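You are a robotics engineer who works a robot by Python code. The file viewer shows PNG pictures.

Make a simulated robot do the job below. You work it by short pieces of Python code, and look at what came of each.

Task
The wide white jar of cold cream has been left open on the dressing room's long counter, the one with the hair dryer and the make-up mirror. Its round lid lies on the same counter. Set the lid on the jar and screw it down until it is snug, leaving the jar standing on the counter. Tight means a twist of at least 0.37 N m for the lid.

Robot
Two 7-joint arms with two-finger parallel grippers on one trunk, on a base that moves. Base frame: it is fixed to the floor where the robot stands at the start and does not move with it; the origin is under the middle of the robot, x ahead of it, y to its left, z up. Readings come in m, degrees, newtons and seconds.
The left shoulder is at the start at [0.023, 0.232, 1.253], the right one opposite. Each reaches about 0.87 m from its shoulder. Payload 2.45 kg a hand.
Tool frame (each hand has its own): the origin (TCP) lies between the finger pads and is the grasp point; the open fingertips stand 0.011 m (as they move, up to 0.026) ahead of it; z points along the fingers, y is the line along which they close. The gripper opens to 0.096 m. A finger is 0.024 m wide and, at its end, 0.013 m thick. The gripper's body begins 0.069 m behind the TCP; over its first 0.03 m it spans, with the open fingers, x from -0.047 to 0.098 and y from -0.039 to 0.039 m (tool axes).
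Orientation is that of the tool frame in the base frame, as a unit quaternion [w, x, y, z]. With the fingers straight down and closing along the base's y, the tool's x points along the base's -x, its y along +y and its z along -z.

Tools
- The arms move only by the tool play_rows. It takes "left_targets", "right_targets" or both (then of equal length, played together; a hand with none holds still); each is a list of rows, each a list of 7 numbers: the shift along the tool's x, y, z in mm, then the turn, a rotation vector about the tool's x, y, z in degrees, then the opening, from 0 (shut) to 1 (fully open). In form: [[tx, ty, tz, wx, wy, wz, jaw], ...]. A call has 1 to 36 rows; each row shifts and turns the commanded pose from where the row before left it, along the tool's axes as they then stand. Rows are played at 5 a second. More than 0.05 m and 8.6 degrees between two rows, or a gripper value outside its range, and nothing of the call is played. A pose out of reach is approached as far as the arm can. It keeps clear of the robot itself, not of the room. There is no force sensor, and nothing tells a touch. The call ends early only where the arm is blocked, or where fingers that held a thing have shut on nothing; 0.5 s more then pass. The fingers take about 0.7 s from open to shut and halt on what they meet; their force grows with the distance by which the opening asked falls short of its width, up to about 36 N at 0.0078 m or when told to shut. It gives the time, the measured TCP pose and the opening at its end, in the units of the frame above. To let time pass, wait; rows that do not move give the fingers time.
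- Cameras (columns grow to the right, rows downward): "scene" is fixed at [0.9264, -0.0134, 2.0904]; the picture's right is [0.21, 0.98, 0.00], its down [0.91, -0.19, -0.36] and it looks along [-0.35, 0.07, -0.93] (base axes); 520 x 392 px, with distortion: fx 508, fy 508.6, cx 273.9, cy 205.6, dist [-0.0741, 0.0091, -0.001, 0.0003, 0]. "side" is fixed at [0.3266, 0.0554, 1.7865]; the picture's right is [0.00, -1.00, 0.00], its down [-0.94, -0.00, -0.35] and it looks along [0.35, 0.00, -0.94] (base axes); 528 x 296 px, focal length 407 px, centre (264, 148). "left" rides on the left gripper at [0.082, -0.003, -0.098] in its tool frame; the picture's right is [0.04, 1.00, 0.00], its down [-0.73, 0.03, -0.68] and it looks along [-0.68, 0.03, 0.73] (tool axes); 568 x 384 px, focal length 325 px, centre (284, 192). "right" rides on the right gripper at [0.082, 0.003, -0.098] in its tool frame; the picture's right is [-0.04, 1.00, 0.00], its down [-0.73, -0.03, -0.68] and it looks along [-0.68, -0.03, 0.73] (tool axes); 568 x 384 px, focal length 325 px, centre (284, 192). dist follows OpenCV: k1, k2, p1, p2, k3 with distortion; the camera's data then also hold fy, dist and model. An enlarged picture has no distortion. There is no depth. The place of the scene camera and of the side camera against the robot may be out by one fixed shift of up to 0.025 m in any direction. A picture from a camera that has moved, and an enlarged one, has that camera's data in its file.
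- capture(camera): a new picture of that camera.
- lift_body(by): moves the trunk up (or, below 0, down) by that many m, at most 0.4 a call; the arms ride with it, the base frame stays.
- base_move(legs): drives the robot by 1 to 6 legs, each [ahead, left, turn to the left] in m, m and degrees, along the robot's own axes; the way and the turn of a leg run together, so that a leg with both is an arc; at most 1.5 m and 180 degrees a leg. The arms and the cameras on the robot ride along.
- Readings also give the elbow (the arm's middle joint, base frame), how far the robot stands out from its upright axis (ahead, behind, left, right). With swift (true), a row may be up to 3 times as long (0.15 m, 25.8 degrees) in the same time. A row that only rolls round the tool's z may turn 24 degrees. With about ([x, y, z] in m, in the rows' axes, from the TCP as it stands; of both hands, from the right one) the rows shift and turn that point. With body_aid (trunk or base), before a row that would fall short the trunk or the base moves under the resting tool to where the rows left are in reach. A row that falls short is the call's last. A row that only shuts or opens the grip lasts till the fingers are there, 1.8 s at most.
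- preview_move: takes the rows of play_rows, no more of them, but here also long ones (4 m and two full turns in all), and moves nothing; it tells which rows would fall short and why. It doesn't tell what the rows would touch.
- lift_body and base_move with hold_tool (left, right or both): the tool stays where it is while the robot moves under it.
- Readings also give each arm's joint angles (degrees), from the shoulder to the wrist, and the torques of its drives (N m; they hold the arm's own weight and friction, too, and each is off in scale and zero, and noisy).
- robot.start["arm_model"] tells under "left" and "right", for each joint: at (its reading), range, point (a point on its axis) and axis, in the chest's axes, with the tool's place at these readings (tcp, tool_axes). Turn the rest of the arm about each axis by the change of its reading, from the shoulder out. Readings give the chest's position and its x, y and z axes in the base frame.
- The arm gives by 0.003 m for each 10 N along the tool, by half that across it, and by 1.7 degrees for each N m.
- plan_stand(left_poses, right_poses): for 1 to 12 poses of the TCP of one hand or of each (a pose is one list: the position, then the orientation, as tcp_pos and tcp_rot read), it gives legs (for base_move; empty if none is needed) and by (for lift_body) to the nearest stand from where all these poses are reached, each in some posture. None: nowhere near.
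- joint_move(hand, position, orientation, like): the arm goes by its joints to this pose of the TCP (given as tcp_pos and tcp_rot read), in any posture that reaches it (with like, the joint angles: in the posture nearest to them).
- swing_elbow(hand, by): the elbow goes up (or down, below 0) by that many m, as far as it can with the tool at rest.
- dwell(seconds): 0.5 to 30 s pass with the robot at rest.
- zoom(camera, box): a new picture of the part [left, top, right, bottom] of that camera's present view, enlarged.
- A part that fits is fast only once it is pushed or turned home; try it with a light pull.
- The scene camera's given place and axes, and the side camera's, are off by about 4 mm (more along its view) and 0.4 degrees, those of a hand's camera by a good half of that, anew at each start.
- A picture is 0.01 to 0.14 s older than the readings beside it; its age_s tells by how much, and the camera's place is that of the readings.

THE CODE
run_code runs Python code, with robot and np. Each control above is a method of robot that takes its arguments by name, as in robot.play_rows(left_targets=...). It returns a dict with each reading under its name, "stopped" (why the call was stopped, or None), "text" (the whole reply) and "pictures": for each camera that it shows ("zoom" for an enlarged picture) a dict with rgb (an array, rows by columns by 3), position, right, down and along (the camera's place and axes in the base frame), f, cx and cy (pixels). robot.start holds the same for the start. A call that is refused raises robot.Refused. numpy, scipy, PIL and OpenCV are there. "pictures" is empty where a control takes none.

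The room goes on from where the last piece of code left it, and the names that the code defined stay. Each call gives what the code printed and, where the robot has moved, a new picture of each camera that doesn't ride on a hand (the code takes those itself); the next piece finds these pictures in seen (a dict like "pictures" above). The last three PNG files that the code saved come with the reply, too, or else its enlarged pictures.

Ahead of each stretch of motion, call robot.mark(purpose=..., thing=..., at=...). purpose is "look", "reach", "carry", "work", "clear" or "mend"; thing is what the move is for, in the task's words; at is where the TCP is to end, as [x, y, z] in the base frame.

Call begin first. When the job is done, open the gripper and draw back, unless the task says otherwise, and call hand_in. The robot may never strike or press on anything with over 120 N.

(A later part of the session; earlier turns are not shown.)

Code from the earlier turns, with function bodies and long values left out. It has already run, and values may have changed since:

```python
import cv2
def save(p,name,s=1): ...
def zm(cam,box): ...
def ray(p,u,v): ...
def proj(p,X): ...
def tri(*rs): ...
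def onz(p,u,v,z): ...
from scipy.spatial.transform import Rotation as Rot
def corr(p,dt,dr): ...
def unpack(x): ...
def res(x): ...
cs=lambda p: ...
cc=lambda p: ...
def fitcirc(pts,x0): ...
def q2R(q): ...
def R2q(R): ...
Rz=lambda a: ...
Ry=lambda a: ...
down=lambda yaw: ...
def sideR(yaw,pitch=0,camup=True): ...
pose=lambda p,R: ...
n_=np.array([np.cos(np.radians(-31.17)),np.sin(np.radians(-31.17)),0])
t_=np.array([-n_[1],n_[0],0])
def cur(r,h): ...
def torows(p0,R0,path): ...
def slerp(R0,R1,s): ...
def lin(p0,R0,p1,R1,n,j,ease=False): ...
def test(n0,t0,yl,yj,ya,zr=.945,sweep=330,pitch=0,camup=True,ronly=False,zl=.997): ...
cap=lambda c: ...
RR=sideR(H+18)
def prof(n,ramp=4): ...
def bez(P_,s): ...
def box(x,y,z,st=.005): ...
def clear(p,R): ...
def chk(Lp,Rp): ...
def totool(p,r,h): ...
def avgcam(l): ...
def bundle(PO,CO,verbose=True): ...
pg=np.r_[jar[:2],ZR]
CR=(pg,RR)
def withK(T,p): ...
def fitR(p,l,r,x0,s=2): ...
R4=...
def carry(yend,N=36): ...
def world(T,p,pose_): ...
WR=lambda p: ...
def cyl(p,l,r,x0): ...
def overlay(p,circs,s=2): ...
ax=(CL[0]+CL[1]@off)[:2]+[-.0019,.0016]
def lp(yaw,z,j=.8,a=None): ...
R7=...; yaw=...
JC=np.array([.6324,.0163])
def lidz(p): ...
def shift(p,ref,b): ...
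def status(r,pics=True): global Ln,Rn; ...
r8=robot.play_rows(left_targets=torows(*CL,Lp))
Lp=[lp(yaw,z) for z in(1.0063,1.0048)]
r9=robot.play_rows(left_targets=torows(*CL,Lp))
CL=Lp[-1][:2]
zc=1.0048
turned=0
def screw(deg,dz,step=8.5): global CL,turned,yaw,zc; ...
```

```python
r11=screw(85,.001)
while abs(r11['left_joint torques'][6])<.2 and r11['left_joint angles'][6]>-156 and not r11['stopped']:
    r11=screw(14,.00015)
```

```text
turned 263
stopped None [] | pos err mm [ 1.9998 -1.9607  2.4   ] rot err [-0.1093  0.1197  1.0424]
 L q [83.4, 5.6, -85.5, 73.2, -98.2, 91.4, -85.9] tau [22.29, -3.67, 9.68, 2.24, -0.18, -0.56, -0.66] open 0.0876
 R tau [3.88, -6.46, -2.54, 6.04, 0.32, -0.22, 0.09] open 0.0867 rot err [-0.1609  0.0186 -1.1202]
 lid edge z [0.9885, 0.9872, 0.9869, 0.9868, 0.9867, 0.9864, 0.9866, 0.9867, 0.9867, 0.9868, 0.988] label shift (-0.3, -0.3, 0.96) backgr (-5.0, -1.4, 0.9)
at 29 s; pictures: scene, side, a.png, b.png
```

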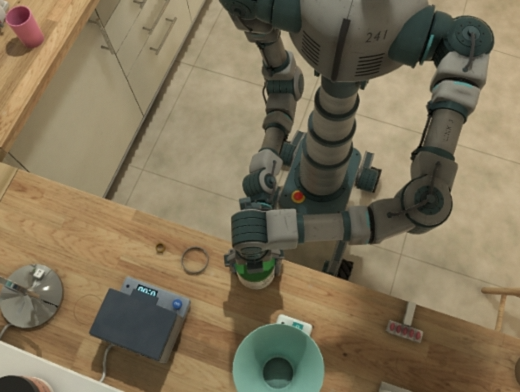

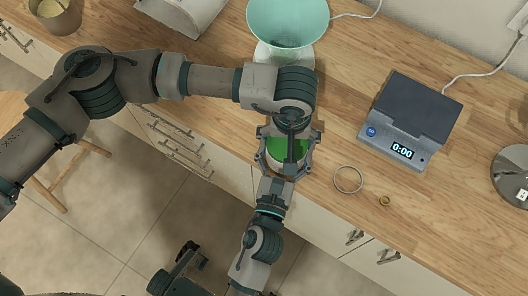

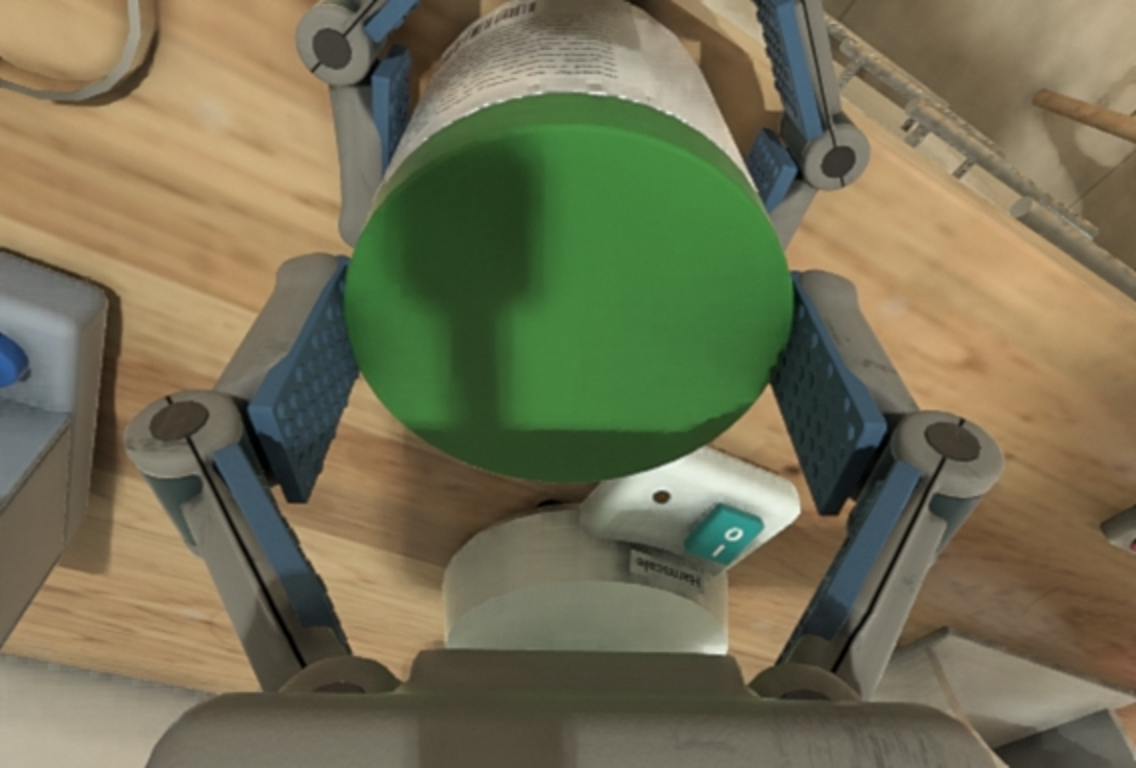

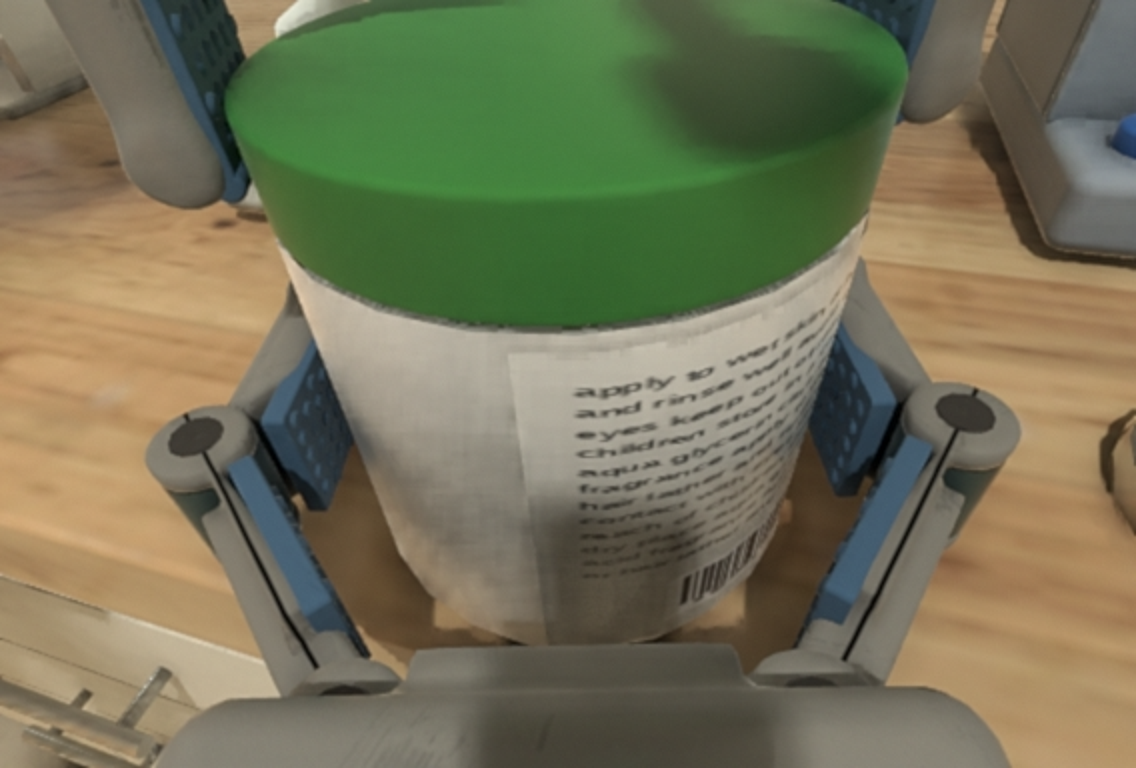

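```python
r12=screw(3,-.0005)
```

```text
turned 266
stopped None [] | pos err mm [ 1.9949 -2.0023  1.9   ] rot err [0.0082 0.1143 1.1746]
 L q [83.4, 5.6, -85.6, 73.2, -98.1, 91.3, -88.8] tau [22.48, -3.55, 9.47, 2.22, -0.23, -0.66, -0.68] open 0.0876
 R tau [3.88, -6.68, -2.52, 5.64, 0.24, -0.06, -0.06] open 0.0867 rot err [-0.1609  0.0186 -1.1202]
 lid edge z [0.9884, 0.9872, 0.9869, 0.9868, 0.9867, 0.9866, 0.9866, 0.9866, 0.9867, 0.9869, 0.9875] label shift (-0.3, -0.3, 0.95) backgr (-6.0, -1.8, 0.9)
at 29 s; pictures: scene, side, a.png, b.png
```

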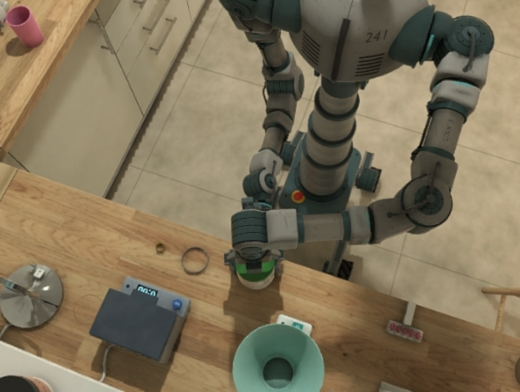

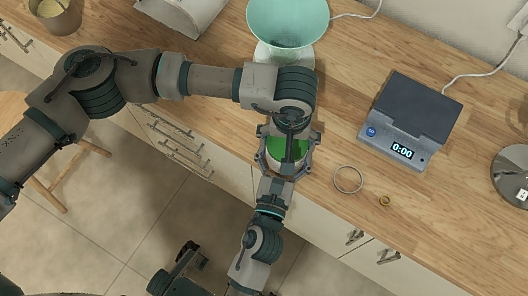

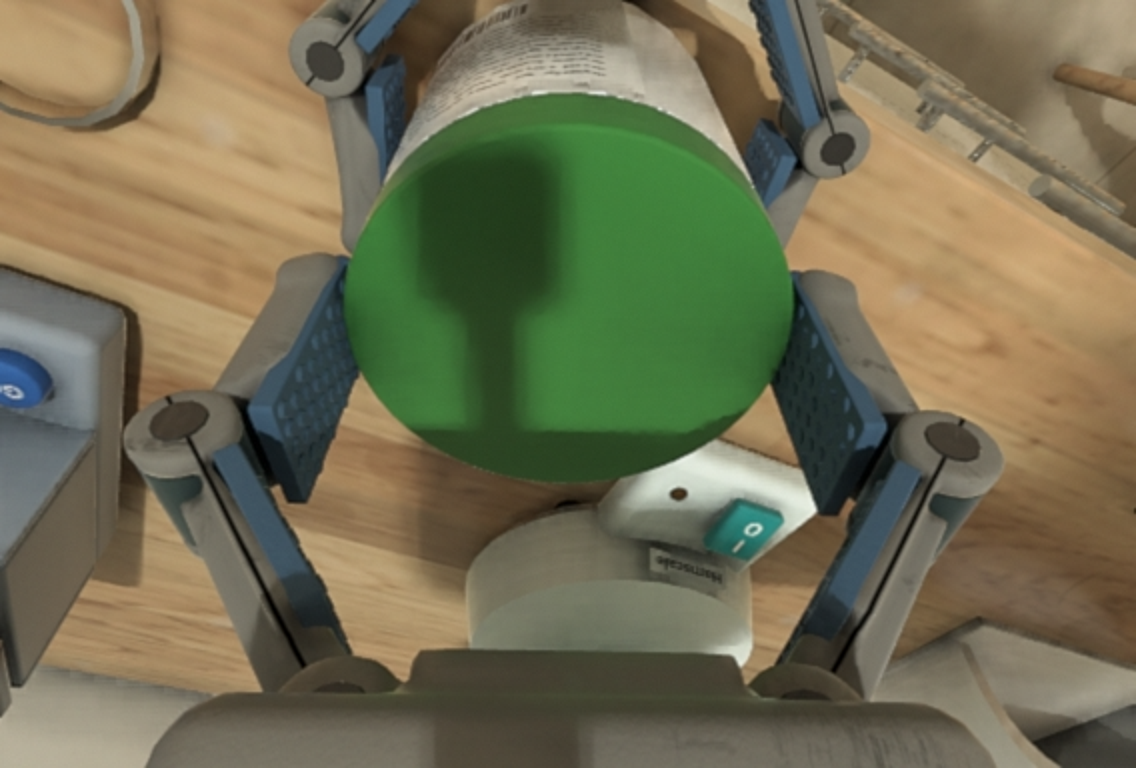

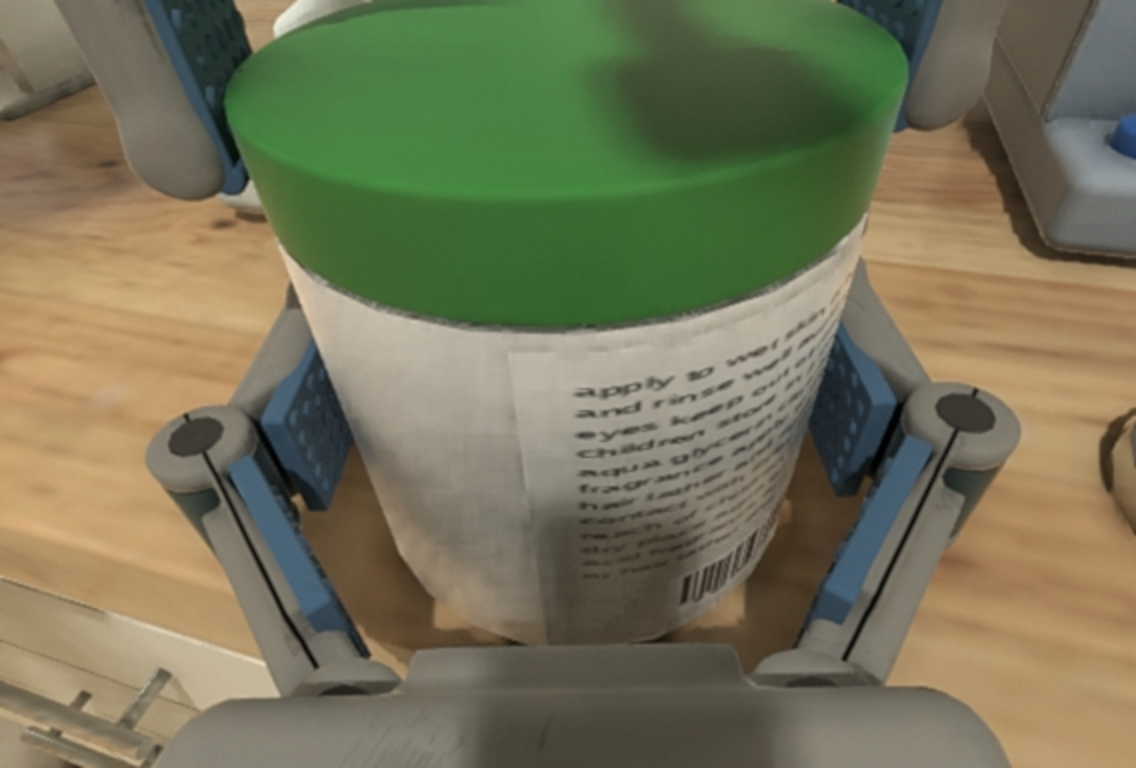

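```python
p0,R0=CL;pe=p0+[0,0,.10]+t_*.06-n_*.03
Lp=[(p0,R0,1)]+[(bez([p0,p0+[0,0,.05],p0+[0,0,.09],pe],s),R0,1) for s in prof(10,3)]
pb=pg-RR[:,2]*.10
Rp=[(pg,RR,.8),(pg,RR,1),(pg,RR,1),(pg,RR,1),(pg,RR,1)]+[(pg+(pb-pg)*s,RR,1) for s in prof(6,3)]
chk(Lp,Rp)
lr=torows(*CL,Lp);rr=torows(*CR,Rp);lr[0]=[0,0,0,0,0,0,1]
for i in range(5):rr[i]=[0,0,0,0,0,0,Rp[i][2]]
t=robot.preview_move(left_targets=lr,right_targets=rr)['text'];print(t)
if t.startswith('every'):
    robot.mark(purpose='clear',thing='closed jar of cold cream',at=[float(x) for x in pe])
    r13=robot.play_rows(left_targets=lr,right_targets=rr);print(r13['text'])
    save(cap('right'),'a.png',2);save(zm('scene',[200,215,370,345]),'b.png',2);save(cap('left'),'c.png',2)
```

```text
L {'counter': 0.0819, 'jar': 0.0031, 'funnel': 0.108}
R {'counter': 0.0063, 'jar': 0.0035, 'funnel': 0.1381}
hands 0.0303 0
every row is in reach
t: 32.2
left_tcp_pos: [0.6372, 0.0819, 1.1042]
left_tcp_rot: [-0.002, 0.071, 0.998, -0.001]
left_opening: 0.0961
left_joint angles: [89.7, 16.5, -78.6, 88.6, -91.3, 101.0, -85.1]
left_joint torques: [21.55, -2.37, 9.79, 1.38, 0.03, -0.2, -0.08]
left_elbow: [0.6738, 0.3932, 1.2545]
right_tcp_pos: [0.5349, 0.0381, 0.9505]
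right_tcp_rot: [0.084, 0.703, -0.08, 0.702]
right_opening: 0.096
right_joint angles: [-23.2, -5.9, -13.5, 121.8, -144.5, 13.2, -45.9]
right_joint torques: [1.85, -4.29, -1.23, 7.02, 0.11, -1.22, -0.07]
right_elbow: [0.0364, 0.2037, 0.9315]
left joints allow a turn about the tool's z of: [80.0, -260.0]
right joints allow a turn about the tool's z of: [60.0, -150.0]
trunk travel left (down, up): [-0.42, 0.147]
robot x, y, heading: [0.2128, 0.3218, -30.9]
stands out: [0.539, 0.301, 0.37, 0.293]
chest position: [0.215, 0.319, 1.2511]
chest axes: [[0.856, -0.5167, -0.0158], [0.5167, 0.8561, -0.0003], [0.0137, -0.0079, 0.9999]]
at 32 s; pictures: scene, side, a.png, b.png, c.png
```

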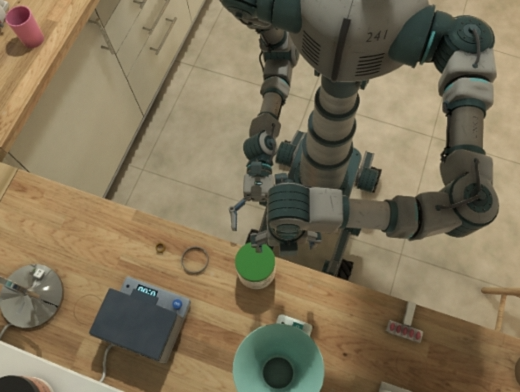

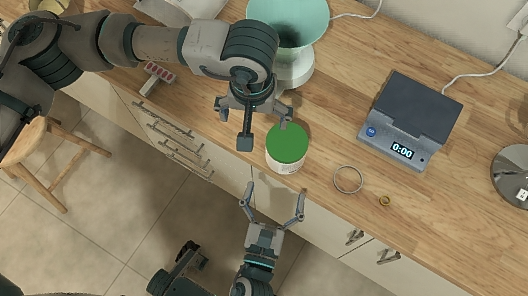

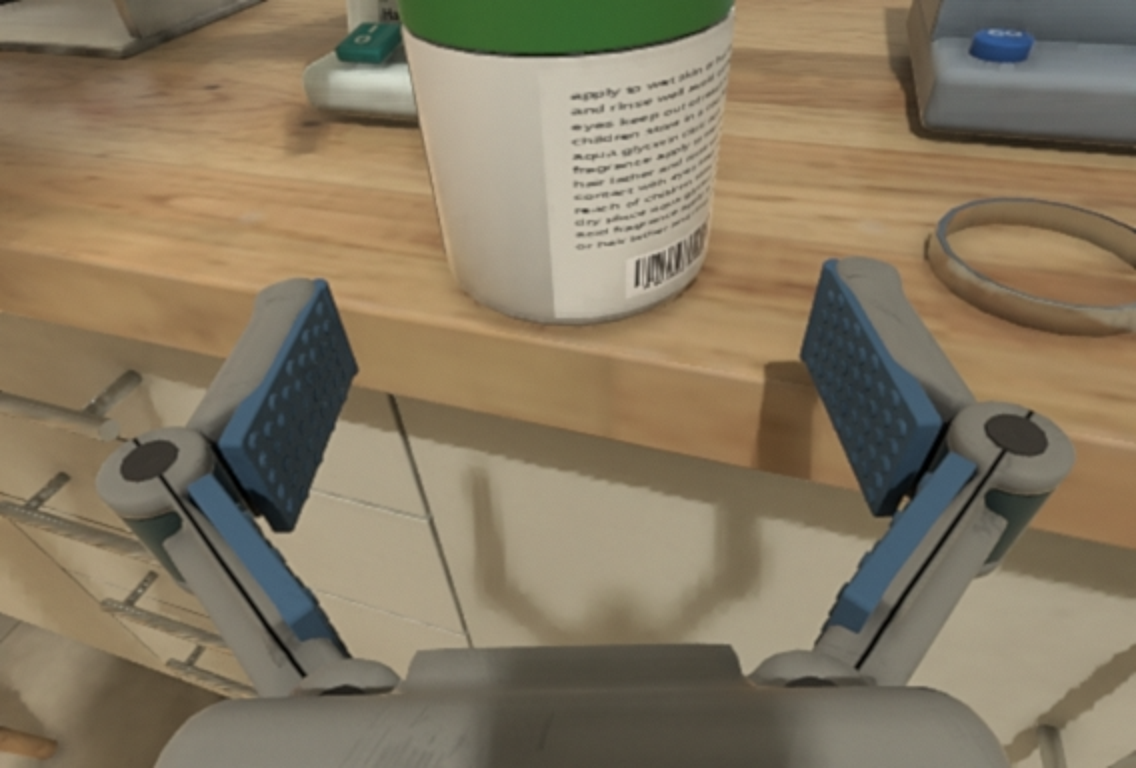

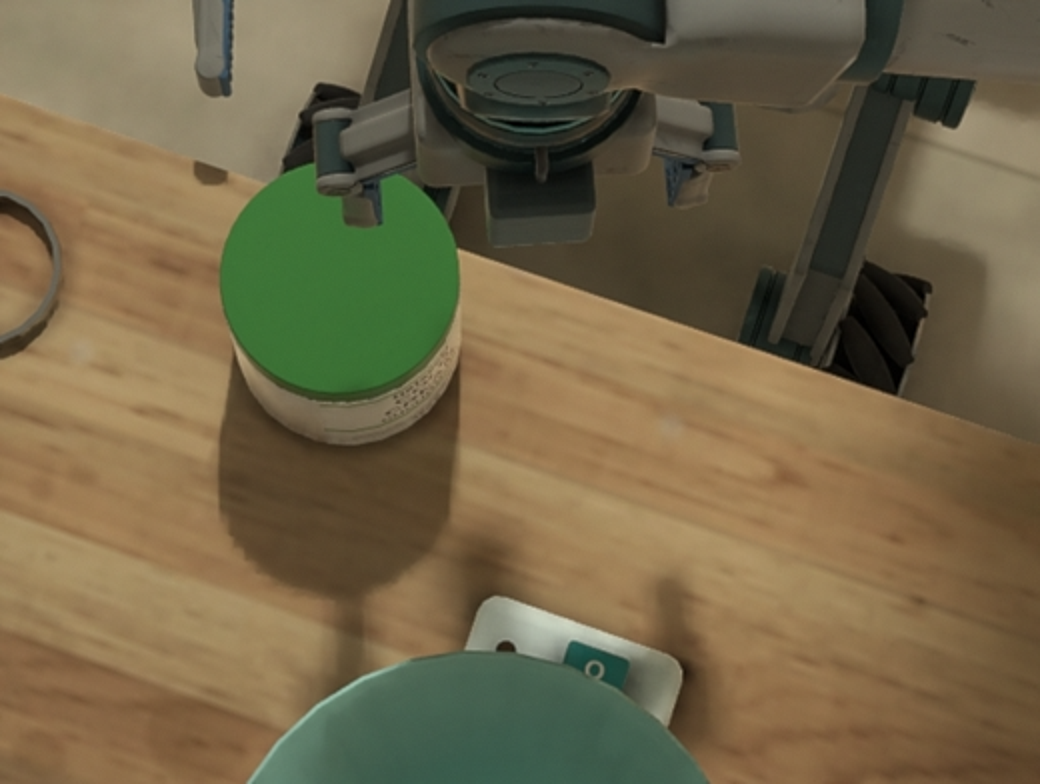

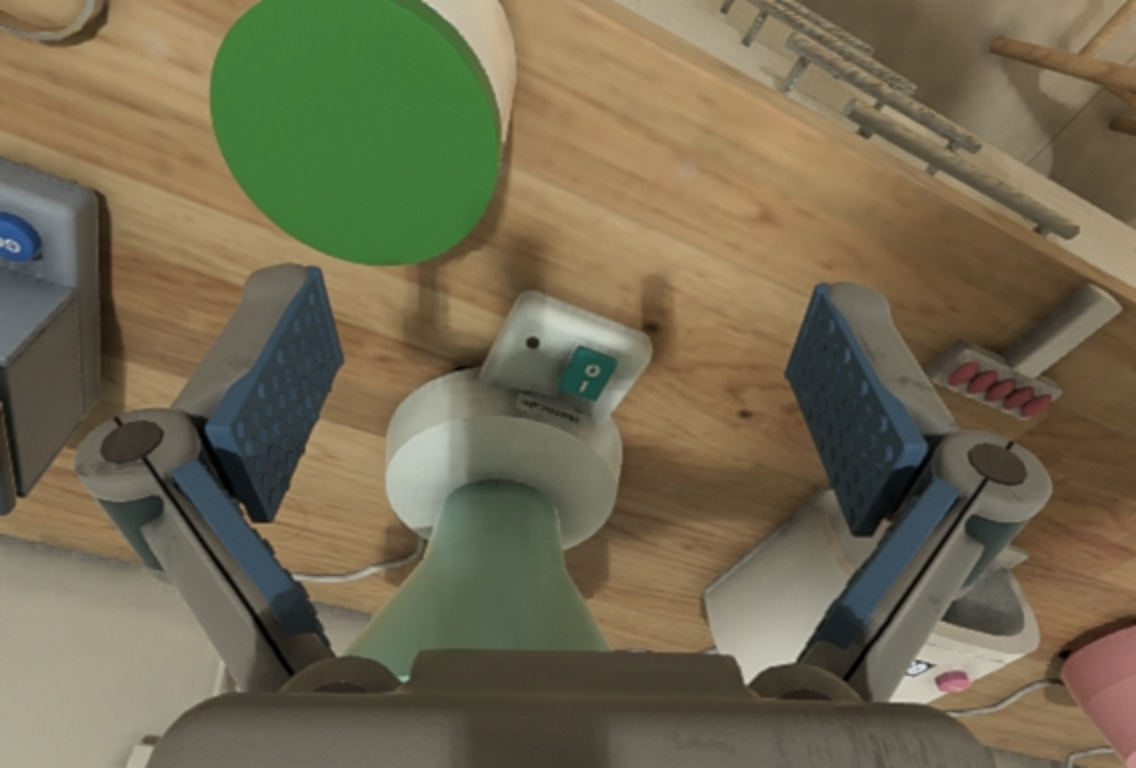

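Request:
hand_in()

```text
Handed in.
```

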